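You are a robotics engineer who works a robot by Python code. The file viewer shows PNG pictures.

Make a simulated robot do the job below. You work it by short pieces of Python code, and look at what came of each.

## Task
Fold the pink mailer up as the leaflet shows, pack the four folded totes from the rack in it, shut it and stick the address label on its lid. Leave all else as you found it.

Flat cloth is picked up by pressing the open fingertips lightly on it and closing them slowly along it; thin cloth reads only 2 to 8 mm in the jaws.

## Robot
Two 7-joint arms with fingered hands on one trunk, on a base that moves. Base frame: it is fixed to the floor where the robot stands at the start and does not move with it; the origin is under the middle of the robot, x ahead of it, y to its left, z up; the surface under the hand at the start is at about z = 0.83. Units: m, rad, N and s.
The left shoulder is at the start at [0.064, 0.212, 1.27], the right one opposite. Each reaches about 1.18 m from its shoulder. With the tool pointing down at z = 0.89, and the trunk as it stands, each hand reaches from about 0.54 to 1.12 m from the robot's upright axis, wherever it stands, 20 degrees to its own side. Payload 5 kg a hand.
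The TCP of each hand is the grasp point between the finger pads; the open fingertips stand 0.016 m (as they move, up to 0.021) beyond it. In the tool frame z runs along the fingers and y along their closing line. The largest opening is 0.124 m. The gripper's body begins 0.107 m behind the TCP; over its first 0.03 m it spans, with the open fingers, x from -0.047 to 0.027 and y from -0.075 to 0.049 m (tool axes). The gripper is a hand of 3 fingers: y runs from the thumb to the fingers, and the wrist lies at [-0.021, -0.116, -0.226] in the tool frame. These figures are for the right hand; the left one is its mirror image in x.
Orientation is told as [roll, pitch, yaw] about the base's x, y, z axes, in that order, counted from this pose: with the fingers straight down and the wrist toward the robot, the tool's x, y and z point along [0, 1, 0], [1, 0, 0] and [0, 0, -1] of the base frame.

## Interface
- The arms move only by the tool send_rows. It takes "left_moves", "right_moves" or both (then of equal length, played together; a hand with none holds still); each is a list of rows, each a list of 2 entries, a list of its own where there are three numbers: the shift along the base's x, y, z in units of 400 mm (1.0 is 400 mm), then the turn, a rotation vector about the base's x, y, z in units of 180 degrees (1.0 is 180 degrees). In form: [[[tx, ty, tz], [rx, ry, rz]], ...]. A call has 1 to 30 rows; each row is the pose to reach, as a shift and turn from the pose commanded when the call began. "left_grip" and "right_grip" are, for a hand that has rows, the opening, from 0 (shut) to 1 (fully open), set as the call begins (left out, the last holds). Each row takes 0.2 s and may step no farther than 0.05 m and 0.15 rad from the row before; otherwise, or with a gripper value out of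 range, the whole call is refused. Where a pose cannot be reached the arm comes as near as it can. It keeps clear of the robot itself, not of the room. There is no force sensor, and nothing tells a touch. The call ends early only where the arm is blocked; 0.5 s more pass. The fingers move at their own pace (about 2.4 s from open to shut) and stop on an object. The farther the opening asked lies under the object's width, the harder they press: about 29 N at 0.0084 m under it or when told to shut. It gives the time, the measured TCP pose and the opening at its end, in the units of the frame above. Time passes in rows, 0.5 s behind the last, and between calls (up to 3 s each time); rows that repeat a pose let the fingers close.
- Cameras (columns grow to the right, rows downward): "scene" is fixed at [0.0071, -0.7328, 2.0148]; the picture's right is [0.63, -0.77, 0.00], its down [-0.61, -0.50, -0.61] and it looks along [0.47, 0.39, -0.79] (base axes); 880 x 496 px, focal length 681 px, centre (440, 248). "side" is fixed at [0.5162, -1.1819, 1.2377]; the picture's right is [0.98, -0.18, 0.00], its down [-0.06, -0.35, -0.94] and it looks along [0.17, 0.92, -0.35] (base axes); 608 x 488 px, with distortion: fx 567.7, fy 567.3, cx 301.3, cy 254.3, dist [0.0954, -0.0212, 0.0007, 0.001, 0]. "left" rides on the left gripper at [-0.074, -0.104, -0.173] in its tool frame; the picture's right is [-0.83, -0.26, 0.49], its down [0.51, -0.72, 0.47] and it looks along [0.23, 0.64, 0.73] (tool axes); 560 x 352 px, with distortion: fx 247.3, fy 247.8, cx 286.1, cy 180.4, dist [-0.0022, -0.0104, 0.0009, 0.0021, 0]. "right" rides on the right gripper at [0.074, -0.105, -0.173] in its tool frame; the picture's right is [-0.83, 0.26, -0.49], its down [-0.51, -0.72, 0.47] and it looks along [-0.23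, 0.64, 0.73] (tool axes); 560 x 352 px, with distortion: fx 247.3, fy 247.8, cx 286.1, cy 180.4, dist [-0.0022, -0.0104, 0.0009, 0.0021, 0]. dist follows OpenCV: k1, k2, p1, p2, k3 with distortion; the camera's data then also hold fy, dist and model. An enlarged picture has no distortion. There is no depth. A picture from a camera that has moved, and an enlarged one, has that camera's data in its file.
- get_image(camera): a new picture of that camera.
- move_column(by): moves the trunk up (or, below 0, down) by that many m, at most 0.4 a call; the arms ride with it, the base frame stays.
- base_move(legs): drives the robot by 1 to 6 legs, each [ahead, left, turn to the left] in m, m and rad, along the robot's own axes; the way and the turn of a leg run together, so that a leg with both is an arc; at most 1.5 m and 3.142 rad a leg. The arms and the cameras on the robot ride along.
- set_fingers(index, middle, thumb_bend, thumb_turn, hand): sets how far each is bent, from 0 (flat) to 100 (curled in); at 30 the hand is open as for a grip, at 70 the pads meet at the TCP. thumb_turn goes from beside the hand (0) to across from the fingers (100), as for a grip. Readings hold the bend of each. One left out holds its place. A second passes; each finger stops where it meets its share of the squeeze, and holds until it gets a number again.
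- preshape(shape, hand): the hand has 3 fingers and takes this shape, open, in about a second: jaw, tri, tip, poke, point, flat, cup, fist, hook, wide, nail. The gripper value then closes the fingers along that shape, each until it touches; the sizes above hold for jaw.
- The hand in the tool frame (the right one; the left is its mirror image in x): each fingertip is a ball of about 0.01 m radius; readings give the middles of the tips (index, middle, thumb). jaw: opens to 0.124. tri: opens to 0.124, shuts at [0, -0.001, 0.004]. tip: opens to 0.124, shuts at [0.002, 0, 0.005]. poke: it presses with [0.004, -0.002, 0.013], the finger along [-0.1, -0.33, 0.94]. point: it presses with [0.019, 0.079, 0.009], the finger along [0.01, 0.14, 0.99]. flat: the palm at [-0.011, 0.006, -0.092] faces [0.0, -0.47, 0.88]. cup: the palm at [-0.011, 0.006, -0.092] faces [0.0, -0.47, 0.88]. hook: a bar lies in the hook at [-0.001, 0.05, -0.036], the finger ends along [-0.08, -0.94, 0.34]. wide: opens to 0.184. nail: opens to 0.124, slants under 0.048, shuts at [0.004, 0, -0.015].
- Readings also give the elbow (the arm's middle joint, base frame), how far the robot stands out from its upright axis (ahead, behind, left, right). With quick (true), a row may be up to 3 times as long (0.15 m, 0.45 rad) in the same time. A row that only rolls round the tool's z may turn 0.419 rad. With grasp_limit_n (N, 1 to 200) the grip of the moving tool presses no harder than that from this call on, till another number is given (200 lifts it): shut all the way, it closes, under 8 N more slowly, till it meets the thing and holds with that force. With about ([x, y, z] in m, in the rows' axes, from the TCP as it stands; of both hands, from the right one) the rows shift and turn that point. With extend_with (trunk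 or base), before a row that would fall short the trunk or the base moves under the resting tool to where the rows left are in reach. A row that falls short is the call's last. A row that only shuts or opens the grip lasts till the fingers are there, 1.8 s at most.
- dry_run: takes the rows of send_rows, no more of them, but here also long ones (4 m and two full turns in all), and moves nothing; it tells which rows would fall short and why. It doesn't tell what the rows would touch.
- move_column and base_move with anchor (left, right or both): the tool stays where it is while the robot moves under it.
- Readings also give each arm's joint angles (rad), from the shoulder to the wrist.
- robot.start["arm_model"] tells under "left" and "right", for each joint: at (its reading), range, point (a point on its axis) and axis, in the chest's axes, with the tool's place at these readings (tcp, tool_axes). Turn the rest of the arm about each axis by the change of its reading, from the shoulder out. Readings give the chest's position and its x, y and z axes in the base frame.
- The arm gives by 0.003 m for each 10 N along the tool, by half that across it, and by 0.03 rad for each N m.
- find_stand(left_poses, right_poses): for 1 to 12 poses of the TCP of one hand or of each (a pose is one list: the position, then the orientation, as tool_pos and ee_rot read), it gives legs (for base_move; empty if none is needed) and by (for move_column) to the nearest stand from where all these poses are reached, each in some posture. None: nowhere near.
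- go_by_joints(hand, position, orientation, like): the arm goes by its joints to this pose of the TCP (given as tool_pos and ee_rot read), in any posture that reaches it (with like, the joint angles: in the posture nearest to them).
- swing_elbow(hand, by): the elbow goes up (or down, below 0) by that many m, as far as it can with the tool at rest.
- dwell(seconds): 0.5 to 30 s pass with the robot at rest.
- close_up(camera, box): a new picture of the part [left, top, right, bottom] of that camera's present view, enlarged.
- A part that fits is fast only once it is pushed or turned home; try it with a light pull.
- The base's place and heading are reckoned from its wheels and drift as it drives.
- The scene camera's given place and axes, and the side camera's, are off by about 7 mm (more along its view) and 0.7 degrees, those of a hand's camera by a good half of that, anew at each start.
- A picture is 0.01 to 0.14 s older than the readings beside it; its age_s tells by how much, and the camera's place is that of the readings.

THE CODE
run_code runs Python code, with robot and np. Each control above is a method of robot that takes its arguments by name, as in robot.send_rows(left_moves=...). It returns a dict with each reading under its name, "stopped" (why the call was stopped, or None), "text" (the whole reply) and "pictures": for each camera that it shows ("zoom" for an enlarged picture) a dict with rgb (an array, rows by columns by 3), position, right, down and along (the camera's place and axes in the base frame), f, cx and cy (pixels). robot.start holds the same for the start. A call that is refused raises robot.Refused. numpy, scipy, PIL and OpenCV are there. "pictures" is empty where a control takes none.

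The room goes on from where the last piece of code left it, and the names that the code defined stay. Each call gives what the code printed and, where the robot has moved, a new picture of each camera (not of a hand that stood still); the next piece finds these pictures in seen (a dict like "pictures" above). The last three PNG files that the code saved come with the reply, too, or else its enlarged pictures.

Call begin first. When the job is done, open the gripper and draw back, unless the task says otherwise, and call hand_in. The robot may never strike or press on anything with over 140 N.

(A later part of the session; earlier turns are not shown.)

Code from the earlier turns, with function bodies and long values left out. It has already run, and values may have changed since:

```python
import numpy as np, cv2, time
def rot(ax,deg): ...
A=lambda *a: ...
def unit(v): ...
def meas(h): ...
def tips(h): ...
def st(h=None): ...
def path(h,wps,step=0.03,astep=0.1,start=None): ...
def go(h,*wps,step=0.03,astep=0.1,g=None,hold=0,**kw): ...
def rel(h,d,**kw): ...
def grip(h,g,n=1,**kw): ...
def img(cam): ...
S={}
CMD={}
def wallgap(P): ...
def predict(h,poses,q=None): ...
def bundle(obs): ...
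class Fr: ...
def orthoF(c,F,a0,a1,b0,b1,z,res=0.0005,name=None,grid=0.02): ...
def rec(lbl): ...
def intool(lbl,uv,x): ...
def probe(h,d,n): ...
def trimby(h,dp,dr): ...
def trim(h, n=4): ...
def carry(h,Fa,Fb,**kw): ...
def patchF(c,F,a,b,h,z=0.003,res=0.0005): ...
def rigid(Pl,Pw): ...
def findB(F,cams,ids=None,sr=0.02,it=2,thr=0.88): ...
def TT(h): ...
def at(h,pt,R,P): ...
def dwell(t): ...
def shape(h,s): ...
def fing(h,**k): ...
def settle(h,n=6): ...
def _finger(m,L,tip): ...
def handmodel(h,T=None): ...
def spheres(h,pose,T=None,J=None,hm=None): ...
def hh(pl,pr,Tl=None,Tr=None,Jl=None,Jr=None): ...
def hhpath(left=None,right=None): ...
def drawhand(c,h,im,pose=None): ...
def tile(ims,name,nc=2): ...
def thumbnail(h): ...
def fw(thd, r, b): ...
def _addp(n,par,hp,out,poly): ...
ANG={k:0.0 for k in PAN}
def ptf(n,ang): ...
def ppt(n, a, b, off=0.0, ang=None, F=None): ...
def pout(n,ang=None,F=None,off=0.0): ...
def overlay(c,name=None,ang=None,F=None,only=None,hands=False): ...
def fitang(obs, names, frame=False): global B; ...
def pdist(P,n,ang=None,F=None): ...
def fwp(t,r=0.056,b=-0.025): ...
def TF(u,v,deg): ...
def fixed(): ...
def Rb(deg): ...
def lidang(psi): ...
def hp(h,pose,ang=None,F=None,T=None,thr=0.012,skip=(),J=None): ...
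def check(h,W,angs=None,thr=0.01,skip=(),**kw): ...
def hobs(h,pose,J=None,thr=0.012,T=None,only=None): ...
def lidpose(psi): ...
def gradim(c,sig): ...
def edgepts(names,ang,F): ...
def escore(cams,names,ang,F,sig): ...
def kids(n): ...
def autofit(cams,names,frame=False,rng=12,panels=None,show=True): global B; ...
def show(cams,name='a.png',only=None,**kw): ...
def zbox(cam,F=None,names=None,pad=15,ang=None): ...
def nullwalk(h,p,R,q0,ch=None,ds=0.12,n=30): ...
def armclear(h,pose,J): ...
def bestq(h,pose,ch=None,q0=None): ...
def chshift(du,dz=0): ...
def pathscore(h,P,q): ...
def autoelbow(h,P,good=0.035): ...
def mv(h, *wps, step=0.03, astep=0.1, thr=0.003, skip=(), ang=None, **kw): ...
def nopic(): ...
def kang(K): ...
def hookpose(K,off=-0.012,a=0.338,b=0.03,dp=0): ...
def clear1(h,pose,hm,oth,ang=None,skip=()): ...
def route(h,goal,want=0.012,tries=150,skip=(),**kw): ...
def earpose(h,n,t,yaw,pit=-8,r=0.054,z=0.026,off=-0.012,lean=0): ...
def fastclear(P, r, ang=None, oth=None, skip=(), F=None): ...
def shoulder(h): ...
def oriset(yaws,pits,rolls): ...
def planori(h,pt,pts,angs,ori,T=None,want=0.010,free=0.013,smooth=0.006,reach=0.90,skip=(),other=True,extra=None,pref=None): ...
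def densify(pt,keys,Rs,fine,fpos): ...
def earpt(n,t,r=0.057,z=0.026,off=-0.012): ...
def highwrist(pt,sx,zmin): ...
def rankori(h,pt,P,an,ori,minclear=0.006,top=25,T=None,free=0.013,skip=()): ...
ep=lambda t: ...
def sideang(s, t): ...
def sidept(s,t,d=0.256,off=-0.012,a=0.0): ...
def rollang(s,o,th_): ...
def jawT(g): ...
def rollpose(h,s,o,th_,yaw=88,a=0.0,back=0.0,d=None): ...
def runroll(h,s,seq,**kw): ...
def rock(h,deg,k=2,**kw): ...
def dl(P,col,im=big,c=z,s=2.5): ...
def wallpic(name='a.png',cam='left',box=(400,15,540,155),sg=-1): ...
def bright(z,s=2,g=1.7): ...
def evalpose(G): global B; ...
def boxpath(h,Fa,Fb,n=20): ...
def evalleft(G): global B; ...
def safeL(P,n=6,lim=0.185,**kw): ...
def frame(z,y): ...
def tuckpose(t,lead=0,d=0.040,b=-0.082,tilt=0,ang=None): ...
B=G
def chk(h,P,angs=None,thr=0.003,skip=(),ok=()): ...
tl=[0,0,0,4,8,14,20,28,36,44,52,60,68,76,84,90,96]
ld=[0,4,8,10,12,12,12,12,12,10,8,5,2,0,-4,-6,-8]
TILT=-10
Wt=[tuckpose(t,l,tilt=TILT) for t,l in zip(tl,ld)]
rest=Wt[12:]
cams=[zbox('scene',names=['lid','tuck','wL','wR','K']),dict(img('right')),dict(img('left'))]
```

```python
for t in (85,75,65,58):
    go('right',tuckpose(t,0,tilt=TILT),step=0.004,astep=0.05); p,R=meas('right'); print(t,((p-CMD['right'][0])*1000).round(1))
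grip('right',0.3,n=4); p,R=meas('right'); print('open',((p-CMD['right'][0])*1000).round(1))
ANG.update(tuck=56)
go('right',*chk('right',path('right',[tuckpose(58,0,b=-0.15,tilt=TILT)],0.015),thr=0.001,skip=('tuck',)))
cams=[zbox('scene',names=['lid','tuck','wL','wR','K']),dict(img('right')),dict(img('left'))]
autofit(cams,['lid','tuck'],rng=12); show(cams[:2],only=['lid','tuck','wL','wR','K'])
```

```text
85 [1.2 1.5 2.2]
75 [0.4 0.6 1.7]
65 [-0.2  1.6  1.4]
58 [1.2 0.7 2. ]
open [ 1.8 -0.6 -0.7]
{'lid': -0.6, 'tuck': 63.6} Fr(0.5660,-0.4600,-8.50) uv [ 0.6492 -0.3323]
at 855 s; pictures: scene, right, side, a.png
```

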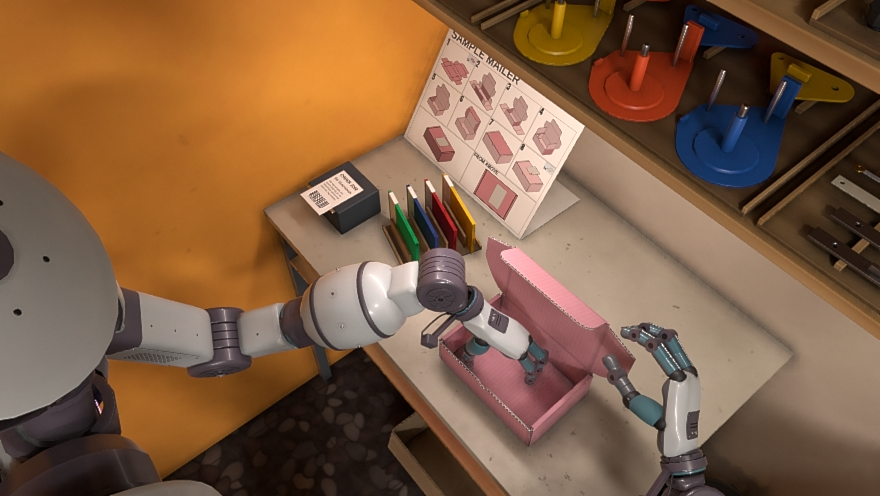

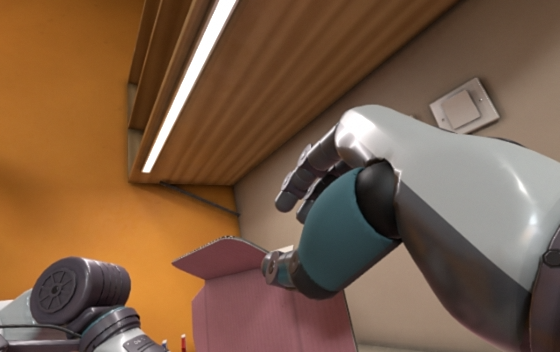

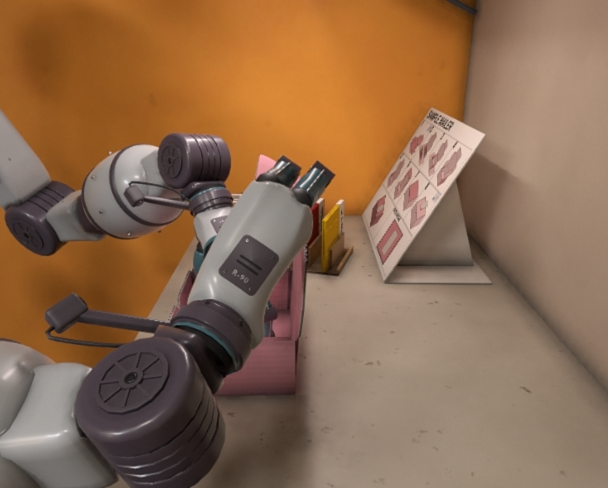

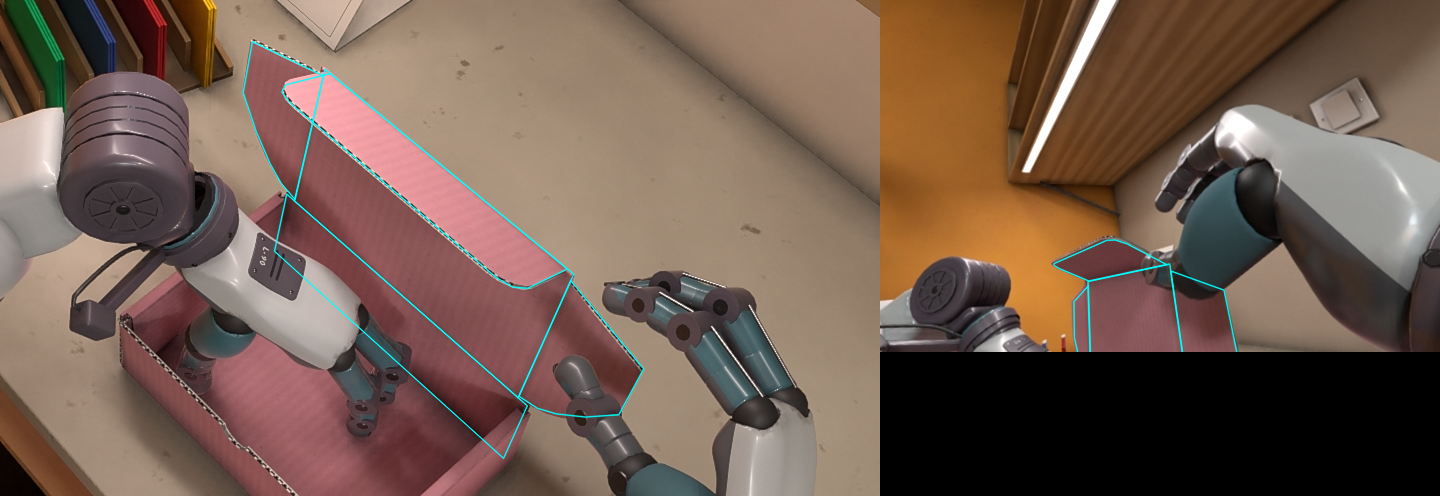

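```python
ANG.update(lid=0.3,tuck=63)
def wingpt(s_,phi,s=0.056,w=0.050,off=-0.012,ang=None):
    sg=1 if s_=='L' else -1; return ppt('w'+s_,0.149+s,sg*(0.106+w),off,{**(ang or {}),'w'+s_:phi})
TL=jawT(0.85)*A(-1,1,1)
for a,b,y in[(-0.008,-0.03,-38),(-0.008,-0.03,-48),(-0.01,-0.025,-55)]:
    po=(B.w(a,b,0.012),B.RD(0,-0.5,y)); print((a,b,y),hp('left',po,{'wR':95,'K':90},T=TL,thr=0.015,skip=('base',)),np.round(bestq('left',po)[1:4],2),B.l(po[0]+TL@po[1].T)[:,:2].round(3).tolist())
pinL=(B.w(-0.008,-0.028,0.012),B.RD(0,-0.5,-48))
TR=jawT(0.8); mid=TR[1]
def wingpush(h,phi,down=25,twist=15,yaw=0,K=None,T=None):
    s_='R' if h=='right' else 'L'; sg=1 if s_=='L' else -1
    z=A(0,-sg*np.cos(np.radians(down)),-np.sin(np.radians(down))); R=frame(z,A(1,0,0))
    R=rot(z,twist*sg)@R; R=B.R@rot('z',sg*yaw)@R
    return at(h,T[1],R,wingpt(s_,phi,ang=K))
for tw in(15,-15):
    p=wingpush('right',0,twist=tw,T=TR); print(tw,B.l(p[0]+TR@p[1].T).round(3).tolist())
for down in(25,40):
  for phi,yaw in((0,-5),(45,10),(92,20)):
    p=wingpush('right',phi,down,15,yaw,T=TR); b=bestq('right',p); print(down,phi,np.round(b[1:3],2),hp('right',p,{'wR':phi},T=TR,thr=0.008),hh(pinL,p,TL,TR))
```

```text
(-0.008, -0.03, -38) [('F', 'thumb3', 5.7), ('F', 'thumb2', 9.3), ('F', 'thumb1', 13.6), ('K', 'middle1', -0.4), ('K', 'middle2', 0.6), ('K', 'middle3', 4.3), ('lid', 'middle1', 5.2), ('lid', 'middle2', 7.5)] [0.71 0.12 0.26] [[0.036, -0.075], [0.051, -0.056], [-0.059, 0.01]]
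(-0.008, -0.03, -48) [('F', 'thumb3', 13.4), ('K', 'middle1', 6.4), ('K', 'middle2', 7.4), ('K', 'middle3', 10.9), ('lid', 'middle1', 10.9), ('lid', 'middle2', 12.6), ('tuck', 'wrist', 13.9), ('iR', 'index2', 13.1), ('iR', 'index3', 14.6), ('iR', 'index1', 15.0)] [0.74 0.11 0.27] [[0.028, -0.082], [0.046, -0.066], [-0.051, 0.018]]
(-0.01, -0.025, -55) [('K', 'middle1', 14.3), ('tuck', 'wrist', 2.7), ('iR', 'index2', 14.0)] [0.73 0.11 0.28] [[0.019, -0.081], [0.039, -0.067], [-0.047, 0.028]]
15 [[0.092, -0.146, 0.15], [0.098, -0.156, 0.129], [-0.022, -0.164, 0.116]]
-15 [[0.104, -0.146, 0.15], [0.098, -0.156, 0.129], [-0.014, -0.138, 0.172]]
25 0 [0.93 0.12] [('wR', 'index3', -8.6), ('wR', 'index2', -5.7), ('wR', 'middle3', 0.0)] (90.9, 'index1', 'thumb3')
25 45 [0.75 0.12] [('wR', 'index3', -11.8), ('wR', 'index2', -0.4), ('wR', 'middle3', 0.0)] (73.1, 'palm', 'thumb3')
25 92 [0.56 0.14] [('wR', 'index3', -11.2), ('wR', 'middle3', -0.0), ('wR', 'index2', 5.7)] (39.9, 'palm', 'index3')
40 0 [0.95 0.16] [('wR', 'index3', -8.8), ('wR', 'index2', -7.8), ('wR', 'index1', -1.7), ('wR', 'middle3', 0.0)] (89.8, 'middle1', 'index3')
40 45 [0.65 0.12] [('wR', 'index3', -11.0), ('wR', 'index2', -5.3), ('wR', 'middle3', 0.0)] (72.4, 'palm', 'index3')
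40 92 [0.47 0.19] [('wR', 'index3', -11.0), ('wR', 'index2', -2.3), ('wR', 'middle3', -0.0)] (35.8, 'palm', 'index3')
at 855 s; pictures: none, as the robot has not moved
```

```python
rel('left',(0,0,0.014),step=0.007); grip('left',0.85,n=1)
pinL=(B.w(-0.011,-0.028,0.012),B.RD(0,-0.5,-44))
mv('left',(pinL[0]+A(0,0,0.015),pinL[1]),step=0.015,skip=('base',)); go('left',pinL[0],step=0.004); st('left')
def wingpush(h,phi,down=10,twist=-15,yaw=0,K=None,T=None,back=0.0):
    s_='R' if h=='right' else 'L'; sg=1 if s_=='L' else -1
    z=A(0,-sg*np.cos(np.radians(down)),-np.sin(np.radians(down))); R=frame(z,A(1,0,0))
    R=rot(z,twist*sg)@R; R=B.R@rot('z',sg*yaw)@R
    P=wingpt(s_,phi,ang=K); n=unit(P-wingpt(s_,phi,off=0,ang=K)); p,R=at(h,T[1],R,P)
    ex=max(0,-((p+R@T[0]-P)@n))
    return (p+n*(ex+back),R)
go('right',*chk('right',path('right',[tuckpose(58,0,b=-0.23,tilt=TILT)],0.03),thr=0.002))
grip('right',0.8,n=3,grasp_limit_n=200); settle('right'); TR=TT('right')
phis=[0,5,10,16,22,30,38,46,54,62,70,78,85,91]
KK=lambda ph:{'K':min(89.5,85.5+ph*0.5)}
Ww=[wingpush('right',ph,yaw=-5+ph*0.25,T=TR,K=KK(ph)) for ph in phis]
p0=wingpush('right',0,yaw=-5,T=TR,back=0.012); p1=(p0[0]+B.R@A(0,-0.05,0),p0[1])
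print(check('right',Ww,[{'wR':ph,**KK(ph)} for ph in phis],thr=0.012)); print(hp('right',p0),hp('right',p1))
route('right',p1); trim('right',2)
```

```text
left pos [ 0.5523 -0.486   0.8471] rpy [  0.1  -0.9 -52.5] gap 0.1059 err mm [1.4 0.1 5.6] deg [-0.2 -0.3 -0. ] bend [36.0, 37.0, 35.0, 98.0]
   q [0.665, 0.206, -0.614, 1.806, 0.386, -1.34, 0.058] elb [0.2539, -0.0436, 0.9153] tips [[0.5842, -0.5396, 0.8421], [0.6027, -0.5253, 0.8439], [0.5134, -0.4352, 0.8419]]
right bend [38.0, 38.0, 38.0, 99.0] tips [[0.009, 0.0589, 0.005], [-0.0159, 0.0586, 0.0052], [-0.0007, -0.0612, 0.0025]]
 near: wR/middle3 0@0, wR/index3 0@11, wR/index2 9@0 | n 14
hand-hand (42.5, 'index1', 'middle3', 13) lowest [(-3.9, 'index3'), (116.6, 'middle2')] ikerr 0.0 margin L 0.61 R 0.52 wall 0.330
42.5
[] []
route right vias 0
trim right [0.4 0.3 1.4] [ 0.04 -0.05 -0.09]
at 867 s; pictures: scene, right, left, side
```

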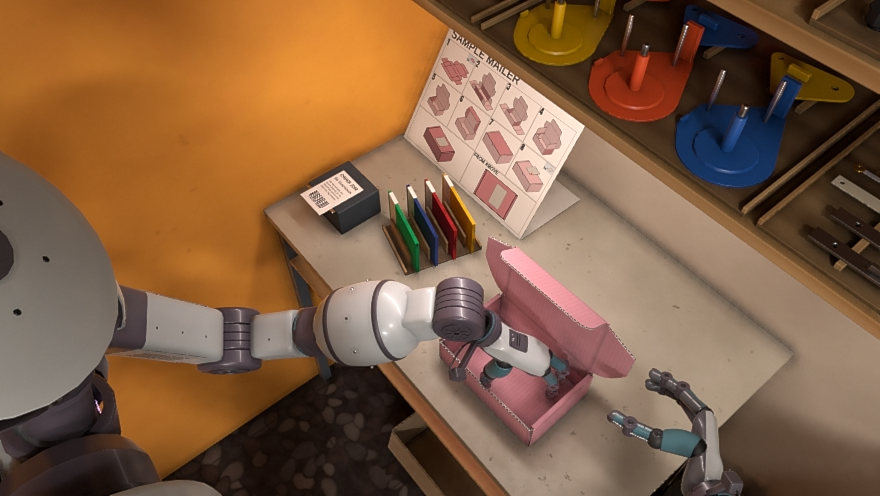

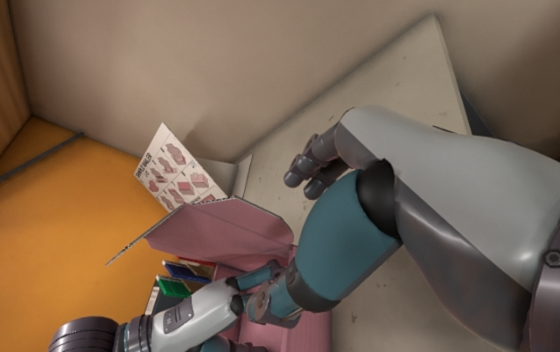

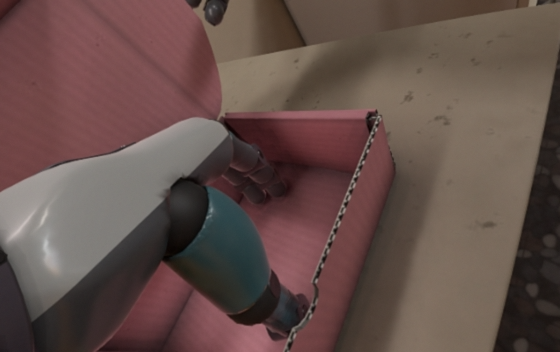

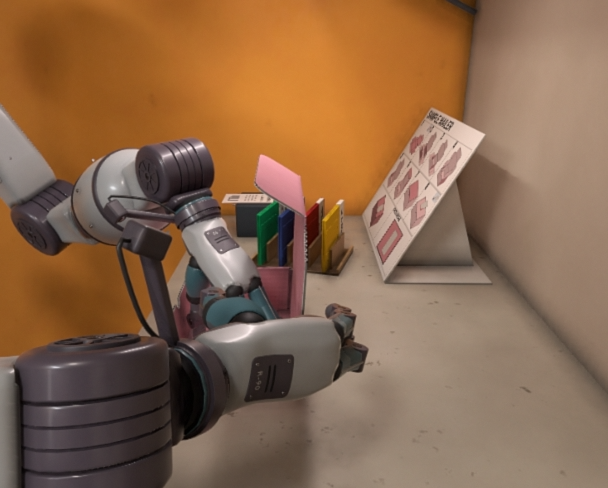

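```python
go('right',*chk('right',path('right',[p0],0.015),thr=0.002)); 
for i in range(6):
    go('right',Ww[i],step=0.004); p,R=meas('right'); print(phis[i],((p-CMD['right'][0])@B.R*1000).round(1),TT('right')[1])
ANG.update(wR=22,K=89)
cams=[zbox('scene'),dict(img('right')),dict(img('left'))]
autofit(cams,['wR','lid'],frame=True,rng=15); show(cams[:2])
```

```text
0 [ 0.2  0.9 -1.9] [-0.0159  0.0586  0.0052]
5 [ 0.9 -0.3 -1.7] [-0.0158  0.0602  0.0053]
10 [ 0.9  0.2 -1.1] [-0.0149  0.0601  0.0049]
16 [-0.1  0.2 -1.4] [-0.0156  0.0594  0.0051]
22 [ 1.3 -1.2 -0.4] [-0.0156  0.0594  0.0051]
30 [ 0.7 -0.4 -1.5] [-0.0156  0.0594  0.0051]
{'wR': 22.5, 'lid': 8.3} Fr(0.5670,-0.4615,-7.75) uv [ 0.6505 -0.3335]
at 874 s; pictures: scene, right, side, a.png
```

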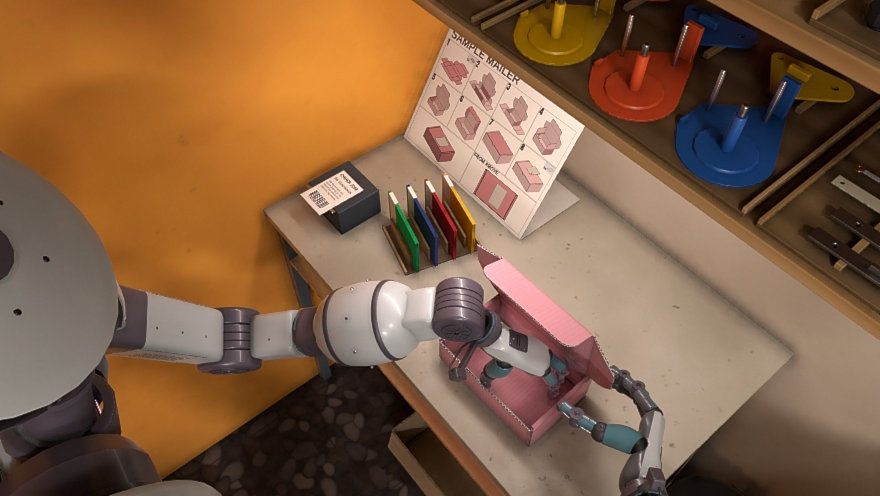

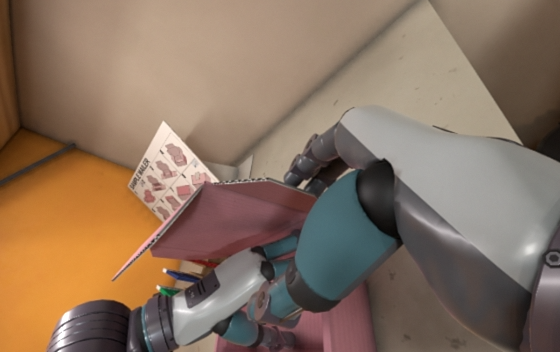

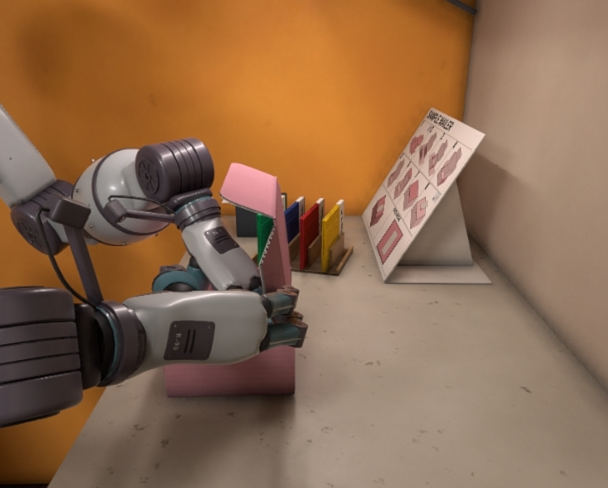

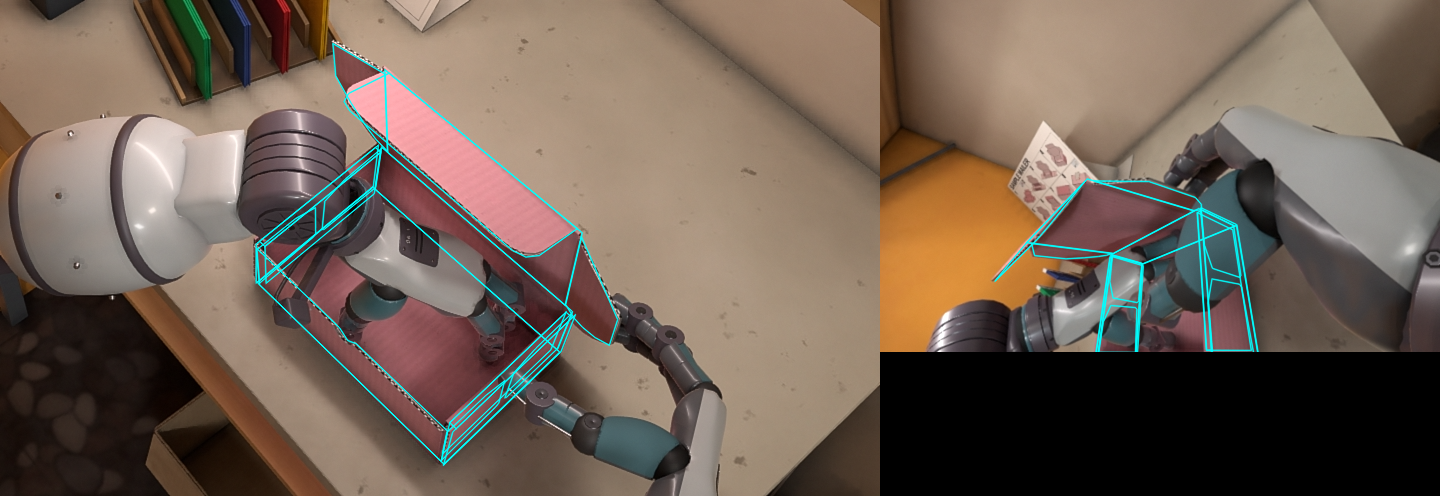

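```python
for i in range(6,len(Ww)): go('right',Ww[i],step=0.004)
st('right')
ANG.update(wR=90,K=87,lid=1)
cams=[zbox('scene'),dict(img('right')),dict(img('left'))]
autofit(cams,['wR','lid'],frame=True,rng=15); show(cams[:2],only=['lid','tuck','wL','wR','K','F','oR'])
```

```text
right pos [ 0.5286 -0.5587  0.9891] rpy [ 79.6  14.7 -29. ] gap 0.0987 err mm [ 0.9 -0.5 -2. ] deg [-0.1 -0.1 -0.1] bend [38.0, 38.0, 39.0, 98.0]
   q [0.503, 0.953, -0.607, 1.995, 1.004, -0.291, 1.566] elb [-0.0863, -0.8589, 1.0608] tips [[0.5849, -0.5814, 0.9814], [0.5756, -0.5824, 0.9595], [0.4777, -0.5278, 1.0035]]
{'wR': 111.0, 'lid': 9.0} Fr(0.5645,-0.4590,-7.75) uv [ 0.6476 -0.3316]
at 882 s; pictures: scene, right, side, a.png
```

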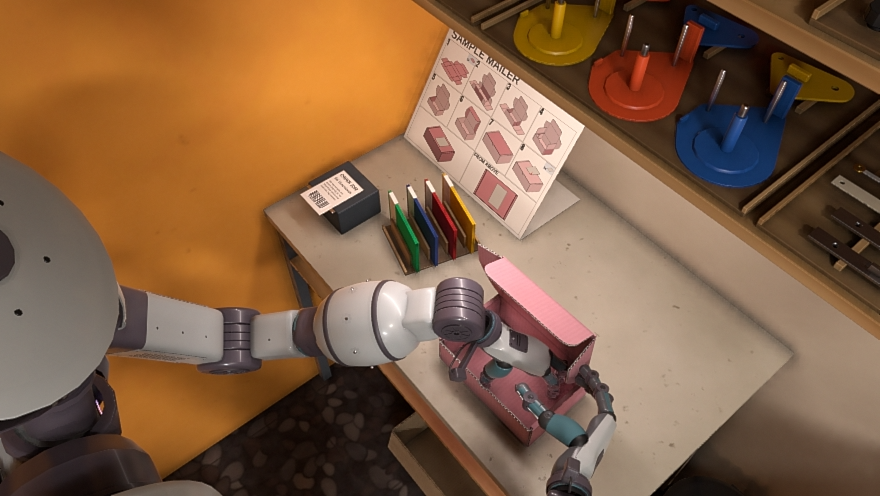

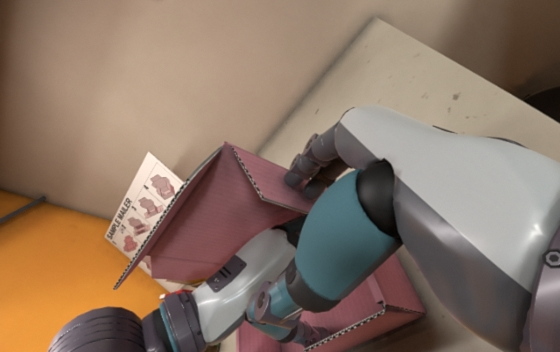

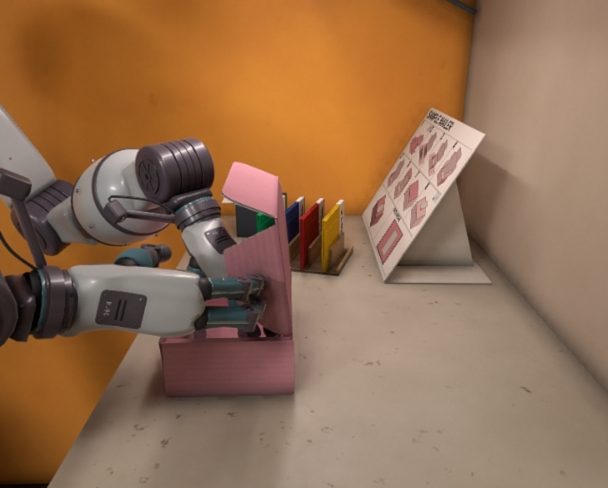

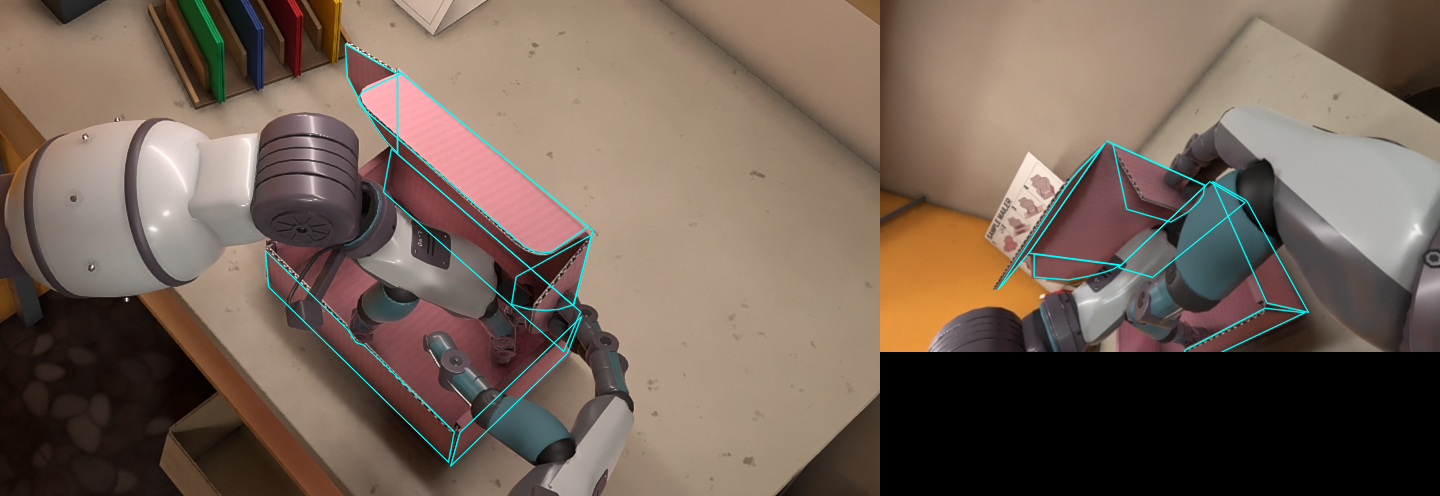

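```python
ANG.update(wR=88,K=89,lid=5)
autofit(cams,['wR','lid'],rng=6,panels=['wR','lid','tuck','wL'])
go('right',*Ww[7:-1][::-1],step=0.008); go('right',CMD['right'][0]+B.R@A(0.004,-0.045,0.0),step=0.015)
ANG.update(wR=55,K=86,lid=2)
cams=[zbox('scene'),dict(img('right')),dict(img('left')),zbox('side')]
autofit(cams,['wR','lid'],rng=15); autofit(cams,['K','lid','wR','tuck','F'],frame=True,rng=0); show(cams[:2],only=['lid','tuck','wL','wR','K','F','oR'])
```

```text
{'wR': 88.0, 'lid': 6.0} Fr(0.5645,-0.4590,-7.75) uv [ 0.6476 -0.3316]
{'wR': 59.8, 'lid': 7.6} Fr(0.5645,-0.4590,-7.75) uv [ 0.6476 -0.3316]
{'K': 86.0, 'lid': 7.6, 'wR': 57.3, 'tuck': 60.5, 'F': 90.0} Fr(0.5630,-0.4595,-8.50) uv [ 0.6462 -0.3324]
at 886 s; pictures: scene, right, side, a.png
```

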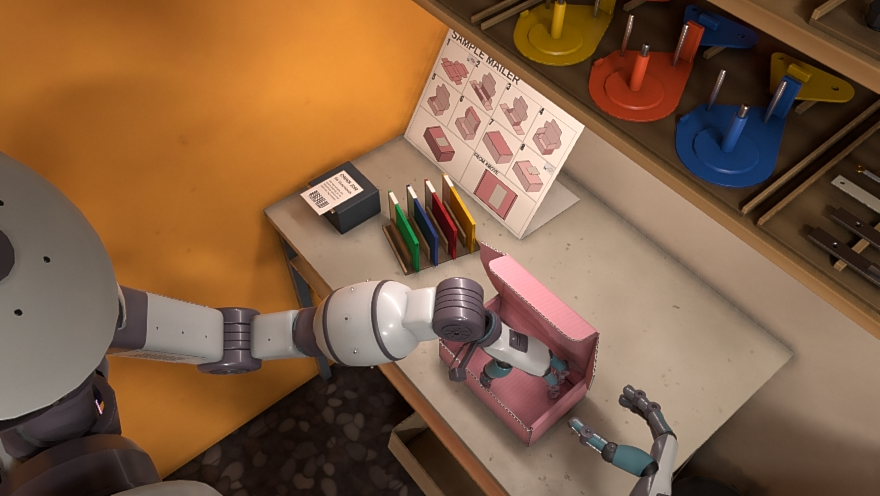

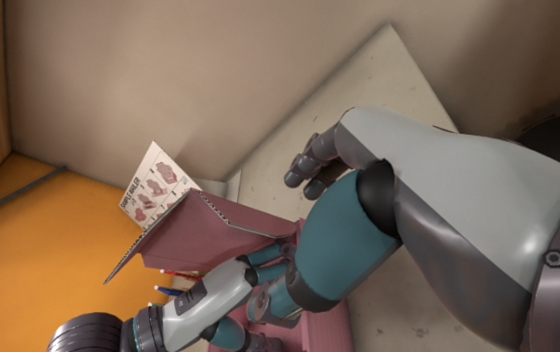

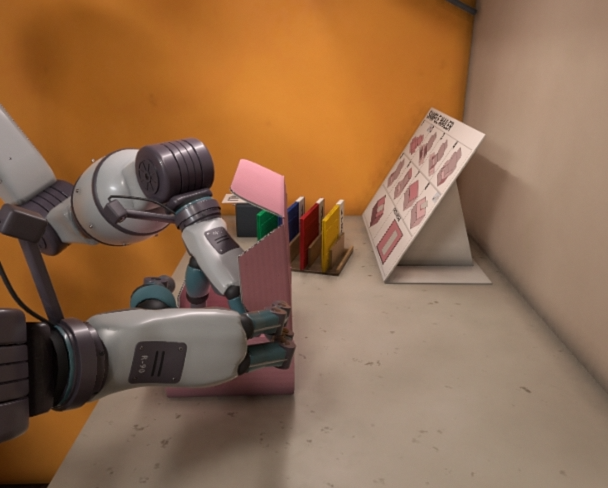

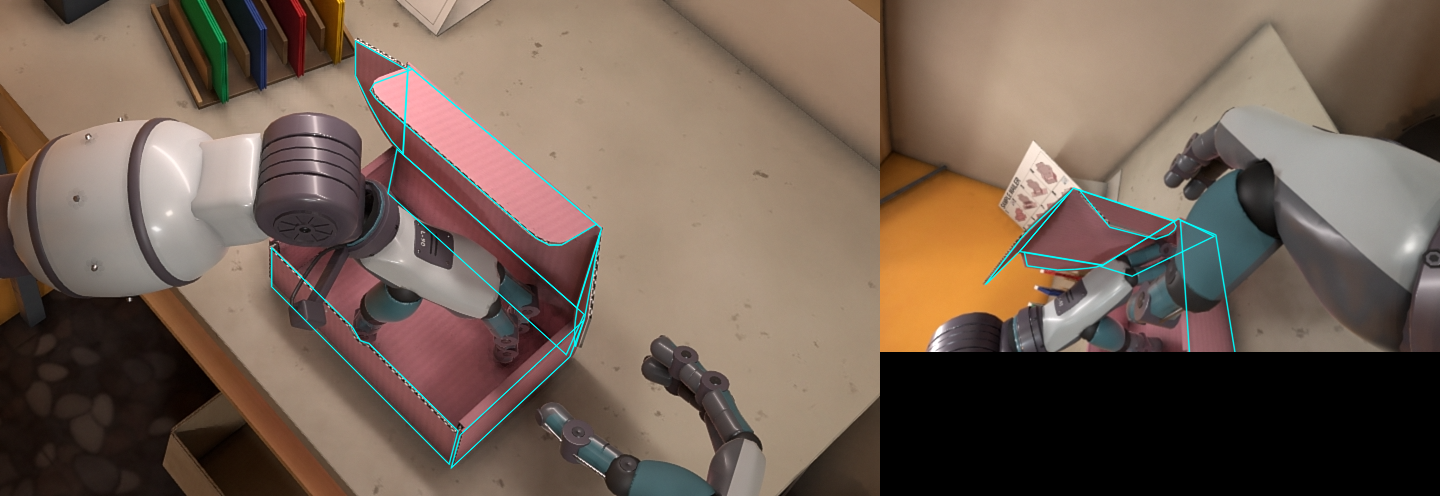

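```python
ANG.update(wR=52,F=88,tuck=62)
TRp=jawT(0.85)
for a,b,y,pi in[(-0.011,0.028,44,-0.5),(-0.013,0.028,38,-0.5),(-0.012,0.035,30,-0.5)]:
    po=(B.w(a,b,0.012),B.RD(0,pi,y)); print((a,b,y),hp('right',po,{'wL':95,'K':90,'lid':10},T=TRp,thr=0.015,skip=('base',)),np.round(bestq('right',po)[1:3],2))
TLw=TR*A(-1,1,1)
for down,y0 in((10,-5),(10,10),(25,10),(35,15)):
  out=[]
  for phi,yaw in((0,y0),(45,y0+11),(92,y0+22)):
    p=wingpush('left',phi,down,-15,yaw,T=TLw); b=bestq('left',p); out.append((phi,np.round(b[1:4],2).tolist() if b else None,[x for x in hp('left',p,{'wL':phi},T=TLw,thr=0.005) if x[1] not in('middle3',)],hobs('left',p,T=TLw,thr=0.03)))
  print(down,y0,out)
```

```text
(-0.011, 0.028, 44) [('F', 'thumb3', 7.1), ('F', 'thumb2', 9.7), ('F', 'thumb1', 12.4), ('K', 'middle1', 6.4), ('K', 'middle2', 7.4), ('K', 'middle3', 11.0), ('lid', 'middle1', 11.2), ('lid', 'middle2', 12.6), ('tuck', 'wrist', -5.1)] [0.69 0.12]
(-0.013, 0.028, 38) [('F', 'thumb3', 0.7), ('F', 'thumb2', 3.8), ('F', 'thumb1', 7.8), ('K', 'middle1', 4.6), ('K', 'middle2', 5.6), ('K', 'middle3', 9.3), ('lid', 'middle1', 9.7), ('lid', 'middle2', 11.1), ('tuck', 'wrist', 8.6)] [0.66 0.12]
(-0.012, 0.035, 30) [('F', 'thumb3', -3.4), ('F', 'thumb2', 0.4), ('F', 'thumb1', 4.7), ('K', 'middle1', -0.3), ('K', 'middle2', 0.7), ('K', 'middle3', 4.4), ('lid', 'middle1', 5.6), ('lid', 'middle2', 7.5)] [0.64 0.12]
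10 -5 [(0, [0.27, 0.07, 0.45], [], [('rack', 'middle1', 26.5)]), (45, [0.47, 0.12, 0.31], [('wL', 'index3', 3.8)], [('rack', 'palm', 25.2)]), (92, [0.35, 0.14, 0.24], [('wL', 'index3', -0.0)], [])]
10 10 [(0, [0.52, 0.1, 0.33], [], [('rack', 'palm', 27.5)]), (45, [0.37, 0.14, 0.24], [], []), (92, [0.3, 0.16, 0.22], [('wL', 'index3', -0.0)], [])]
25 10 [(0, [0.46, 0.13, 0.28], [], []), (45, [0.32, 0.16, 0.23], [('wL', 'index3', 3.1)], []), (92, [0.26, 0.18, 0.21], [('wL', 'index3', -0.0)], [])]
35 15 [(0, [0.41, 0.15, 0.26], [], []), (45, [0.3, 0.17, 0.21], [('wL', 'index3', 2.8)], []), (92, [0.27, 0.18, 0.22], [('wL', 'index3', -0.0)], [])]
at 886 s; pictures: none, as the robot has not moved
```

```python
rel('left',(0,0,0.014),step=0.007); grip('left',0.5,n=3)
p0=wingpush('left',0,22,-15,5,T=TLw,back=0.012); p1=(p0[0]+B.R@A(-0.0,0.05,0.02),p0[1])
route('left',(B.w(-0.05,0.03,0.125),B.RD(0,-10,-44))); print('wall',wallgap(S['left_elbow']))
route('left',(B.w(-0.04,0.20,0.17),p1[1])); print('wall',wallgap(S['left_elbow']))
grip('left',0.8,n=3,grasp_limit_n=200); settle('left'); TLw=TT('left')
route('left',p1); trim('left',2); print('wall',wallgap(S['left_elbow']))
```

```text
route left vias 1
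wall 0.2724264
route left vias 1
wall 0.2795248
left bend [38.0, 38.0, 38.0, 99.0] tips [[-0.0096, 0.0593, 0.005], [0.0157, 0.0594, 0.0057], [0.0003, -0.0611, 0.0031]]
route left vias 0
trim left [-1.   1.5  0. ] [ 0.04 -0.25 -0.01]
wall 0.27619040000000006
at 898 s; pictures: scene, left, side
```

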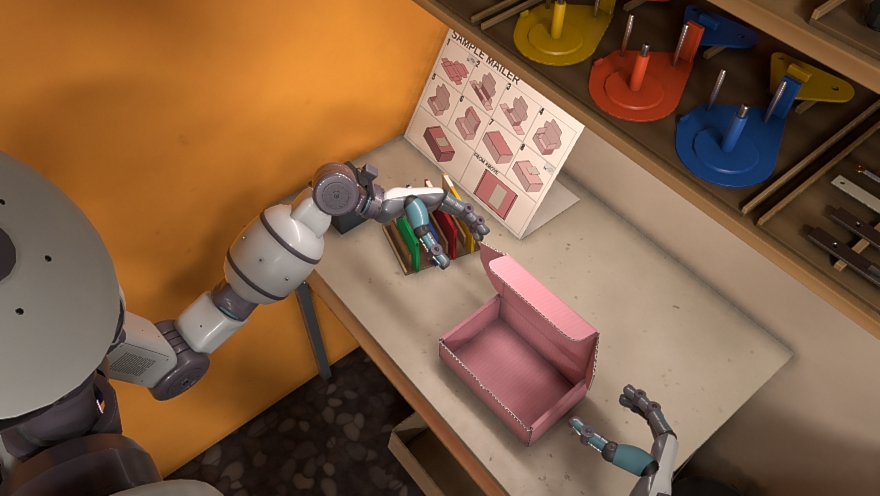

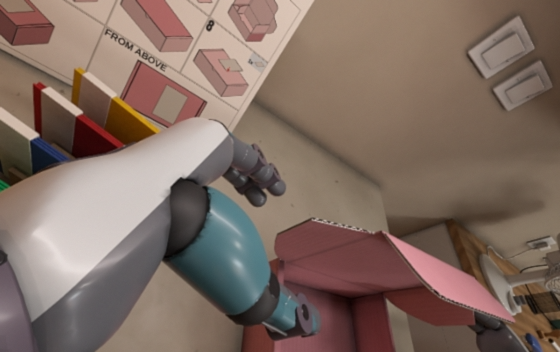

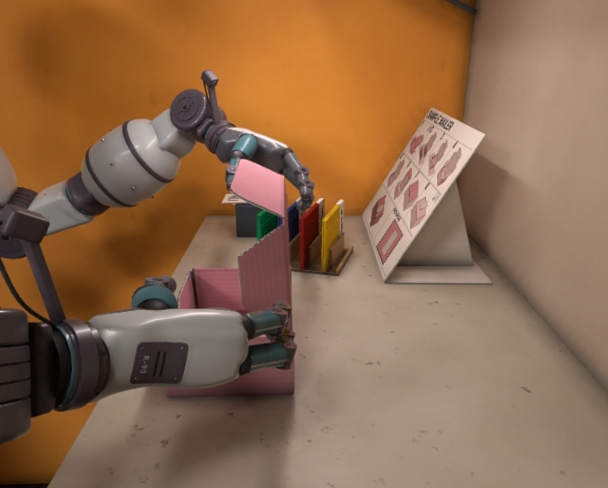

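```python
grip('right',0.5,n=3)
pinR=(B.w(-0.009,0.028,0.012),B.RD(0,-0.5,42))
route('right',(B.w(-0.09,-0.12,0.15),B.RD(0,-10,44)))
route('right',(B.w(-0.04,0.0,0.11),B.RD(0,-10,42)))
route('right',(pinR[0]+A(0,0,0.018),pinR[1]),want=0.008); grip('right',0.78,n=3); settle('right'); trim('right',2)
go('right',pinR[0],step=0.004); st('right')
cams=[zbox('scene'),dict(img('right')),dict(img('left'))]
autofit(cams,['K','lid','wR','tuck','F'],frame=True,rng=0); show(cams[1:],only=['lid','tuck','wL','wR','K','F','oR','oL'])
```

```text
route right vias 3
route right vias 0
route right vias 1
right bend [39.0, 39.0, 39.0, 99.0] tips [[0.0096, 0.0586, 0.0044], [-0.0166, 0.0574, 0.0049], [-0.0002, -0.0606, 0.0041]]
trim right [ 1.1  0.7 -1.8] [-0.2  -0.01  0.13]
right pos [ 0.5575 -0.4308  0.848 ] rpy [-0.2 -0.6 33.6] gap 0.0961 err mm [-0.7 -0.3  6.5] deg [ 0.1 -0.2 -0. ] bend [39.0, 39.0, 39.0, 99.0]
   q [0.97, 0.609, -1.031, 1.833, 0.805, -1.042, 0.155] elb [0.1244, -0.78, 1.0387] tips [[0.601, -0.3903, 0.8442], [0.6147, -0.4124, 0.8449], [0.5072, -0.4645, 0.8432]]
{'K': 86.0, 'lid': 7.6, 'wR': 54.5, 'tuck': 62.0, 'F': 89.0} Fr(0.5645,-0.4585,-8.50) uv [ 0.6475 -0.3311]
at 912 s; pictures: scene, right, side, a.png
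```

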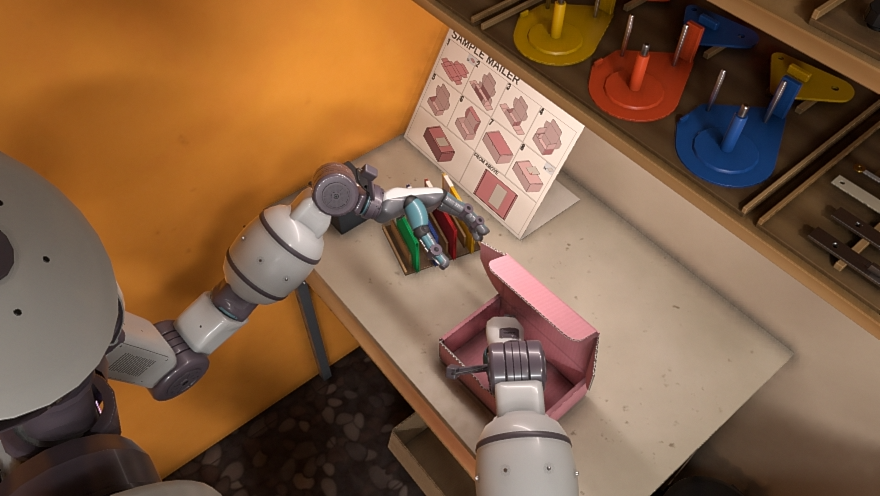

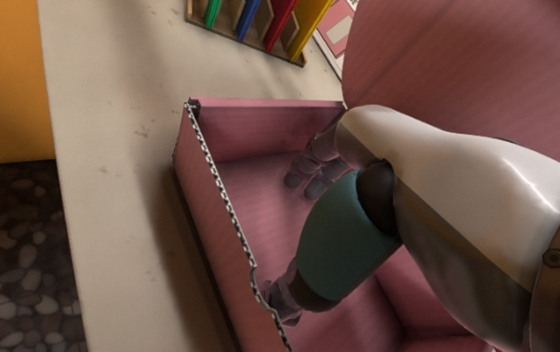

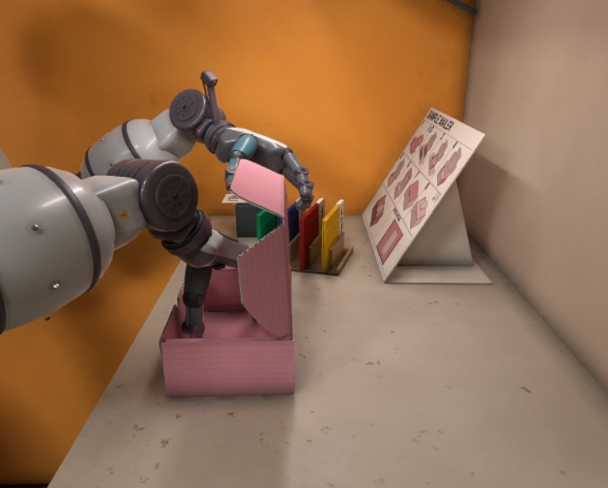

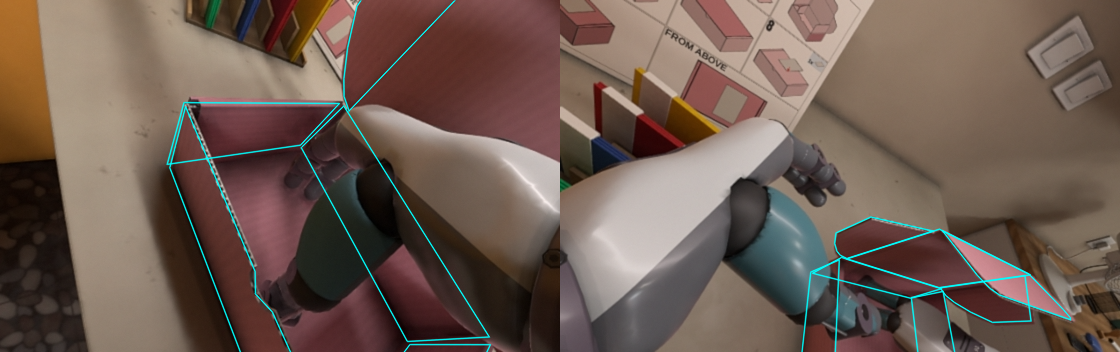

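```python
KK=lambda ph:{'K':min(89.5,86+ph*0.5),'lid':6.0}
Ww=[wingpush('left',ph,22,-15,yaw=5+ph*0.2,T=TLw,K=KK(ph)) for ph in phis]
p0=wingpush('left',0,22,-15,5,T=TLw,back=0.012)
chk('left',Ww,[{'wL':ph,**KK(ph)} for ph in phis],thr=0.002,skip=('wL',))
safeL(chk('left',path('left',[p0],0.015),thr=0.002))
for i in range(6):
    go('left',Ww[i],step=0.004); p,R=meas('left'); print(phis[i],((p-CMD['left'][0])@B.R*1000).round(1),TT('left')[1])
ANG.update(wL=22,K=89)
cams=[zbox('scene'),dict(img('right')),dict(img('left'))]
autofit(cams,['wL','lid'],rng=15); show([cams[0],cams[2]],only=['lid','tuck','wL','wR','K','F','oR','oL'])
```

```text
0 [ 0.8 -1.5 -0.2] [0.0157 0.0594 0.0057]
5 [ 2.  -1.3  0.5] [0.0152 0.0597 0.0051]
10 [ 1.8 -0.1 -0.4] [0.016  0.0596 0.0053]
16 [2.6 0.9 0.5] [0.014  0.0601 0.0048]
22 [ 2.1 -1.2  0.3] [0.0163 0.0598 0.0044]
30 [ 1.8 -0.2 -0.4] [0.0164 0.0602 0.0048]
{'wL': 22.2, 'lid': 10.0} Fr(0.5645,-0.4585,-8.50) uv [ 0.6475 -0.3311]
at 920 s; pictures: scene, left, side, a.png
```

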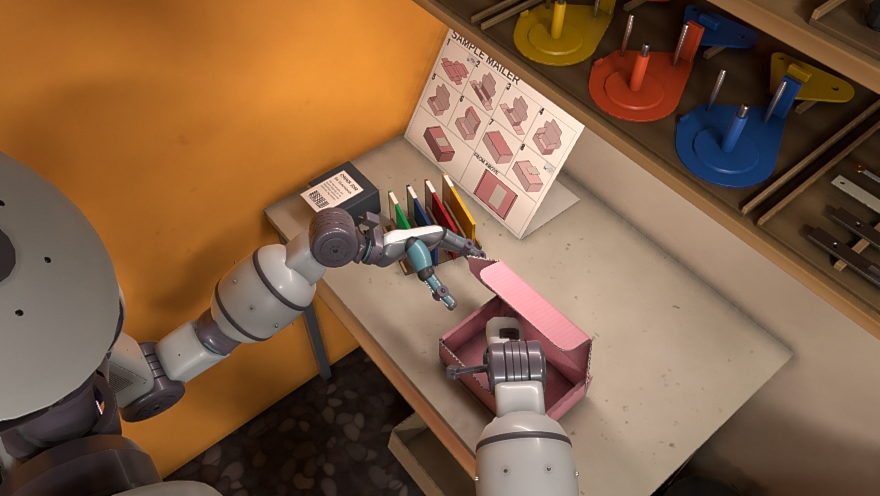

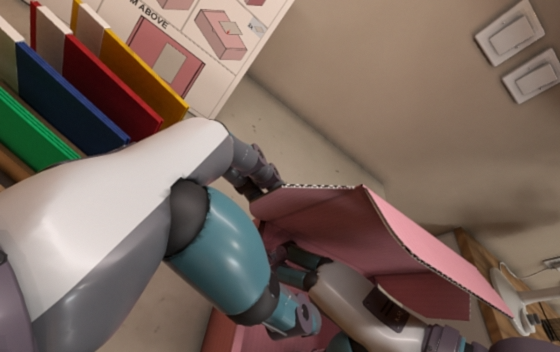

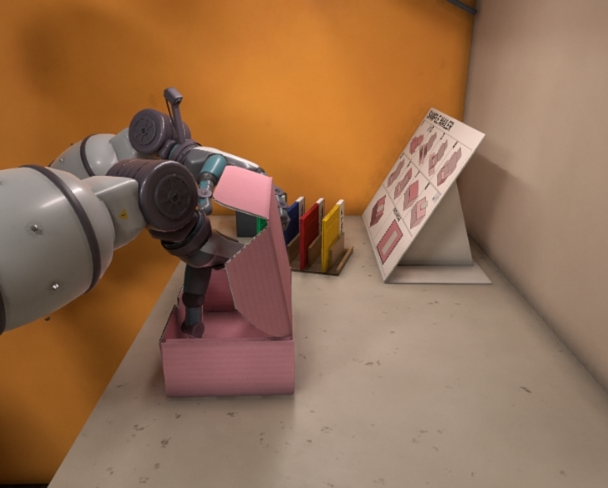

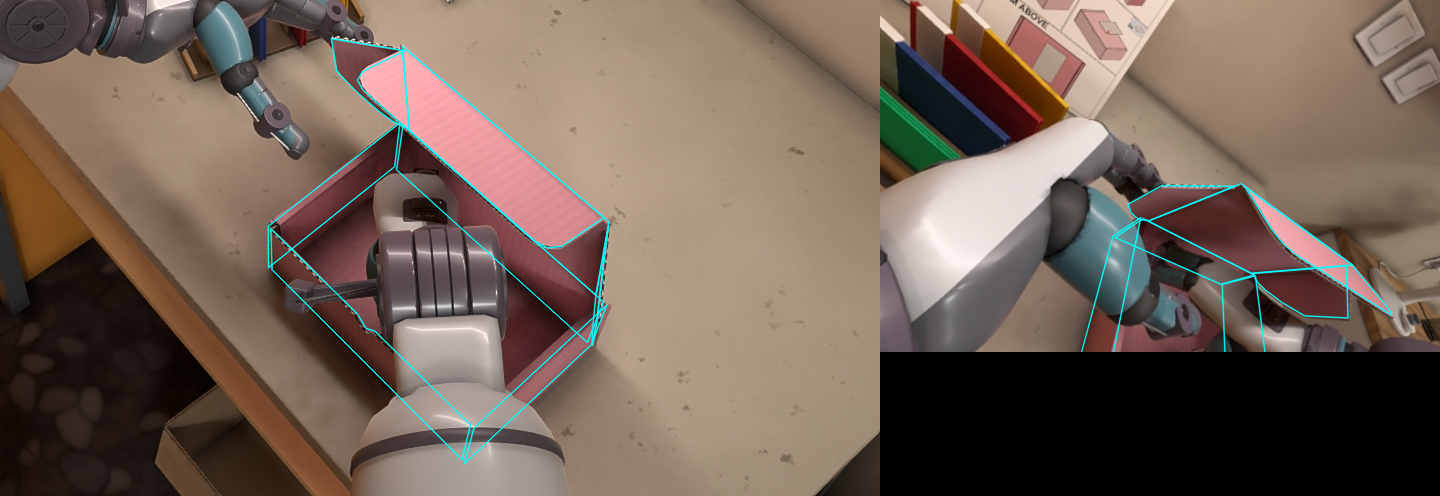

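```python
for i in range(6,len(Ww)): go('left',Ww[i],step=0.004)
print('wall',wallgap(S['left_elbow'])); l0=img('left')['rgb']; r0=img('right')['rgb']
safeL(path('left',Ww[7:-1][::-1],0.008)); safeL(path('left',[CMD['left'][0]+B.R@A(0.0,0.04,0.02)],0.015))
ANG.update(wL=55,K=86,lid=8)
cams=[zbox('scene'),dict(img('right')),dict(img('left'))]
autofit(cams,['wL','lid'],rng=15); tile([l0,r0,overlay(cams[1],only=['lid','tuck','wL','wR','K']),overlay(cams[2],only=['lid','tuck','wL','wR','K'])],'a.png')
```

```text
wall 0.29936480000000004
left elbow [0.1085, 0.1008, 0.8985] wall 0.221 None
{'wL': 53.6, 'lid': 7.6} Fr(0.5645,-0.4585,-8.50) uv [ 0.6475 -0.3311]
at 930 s; pictures: scene, left, side, a.png
```

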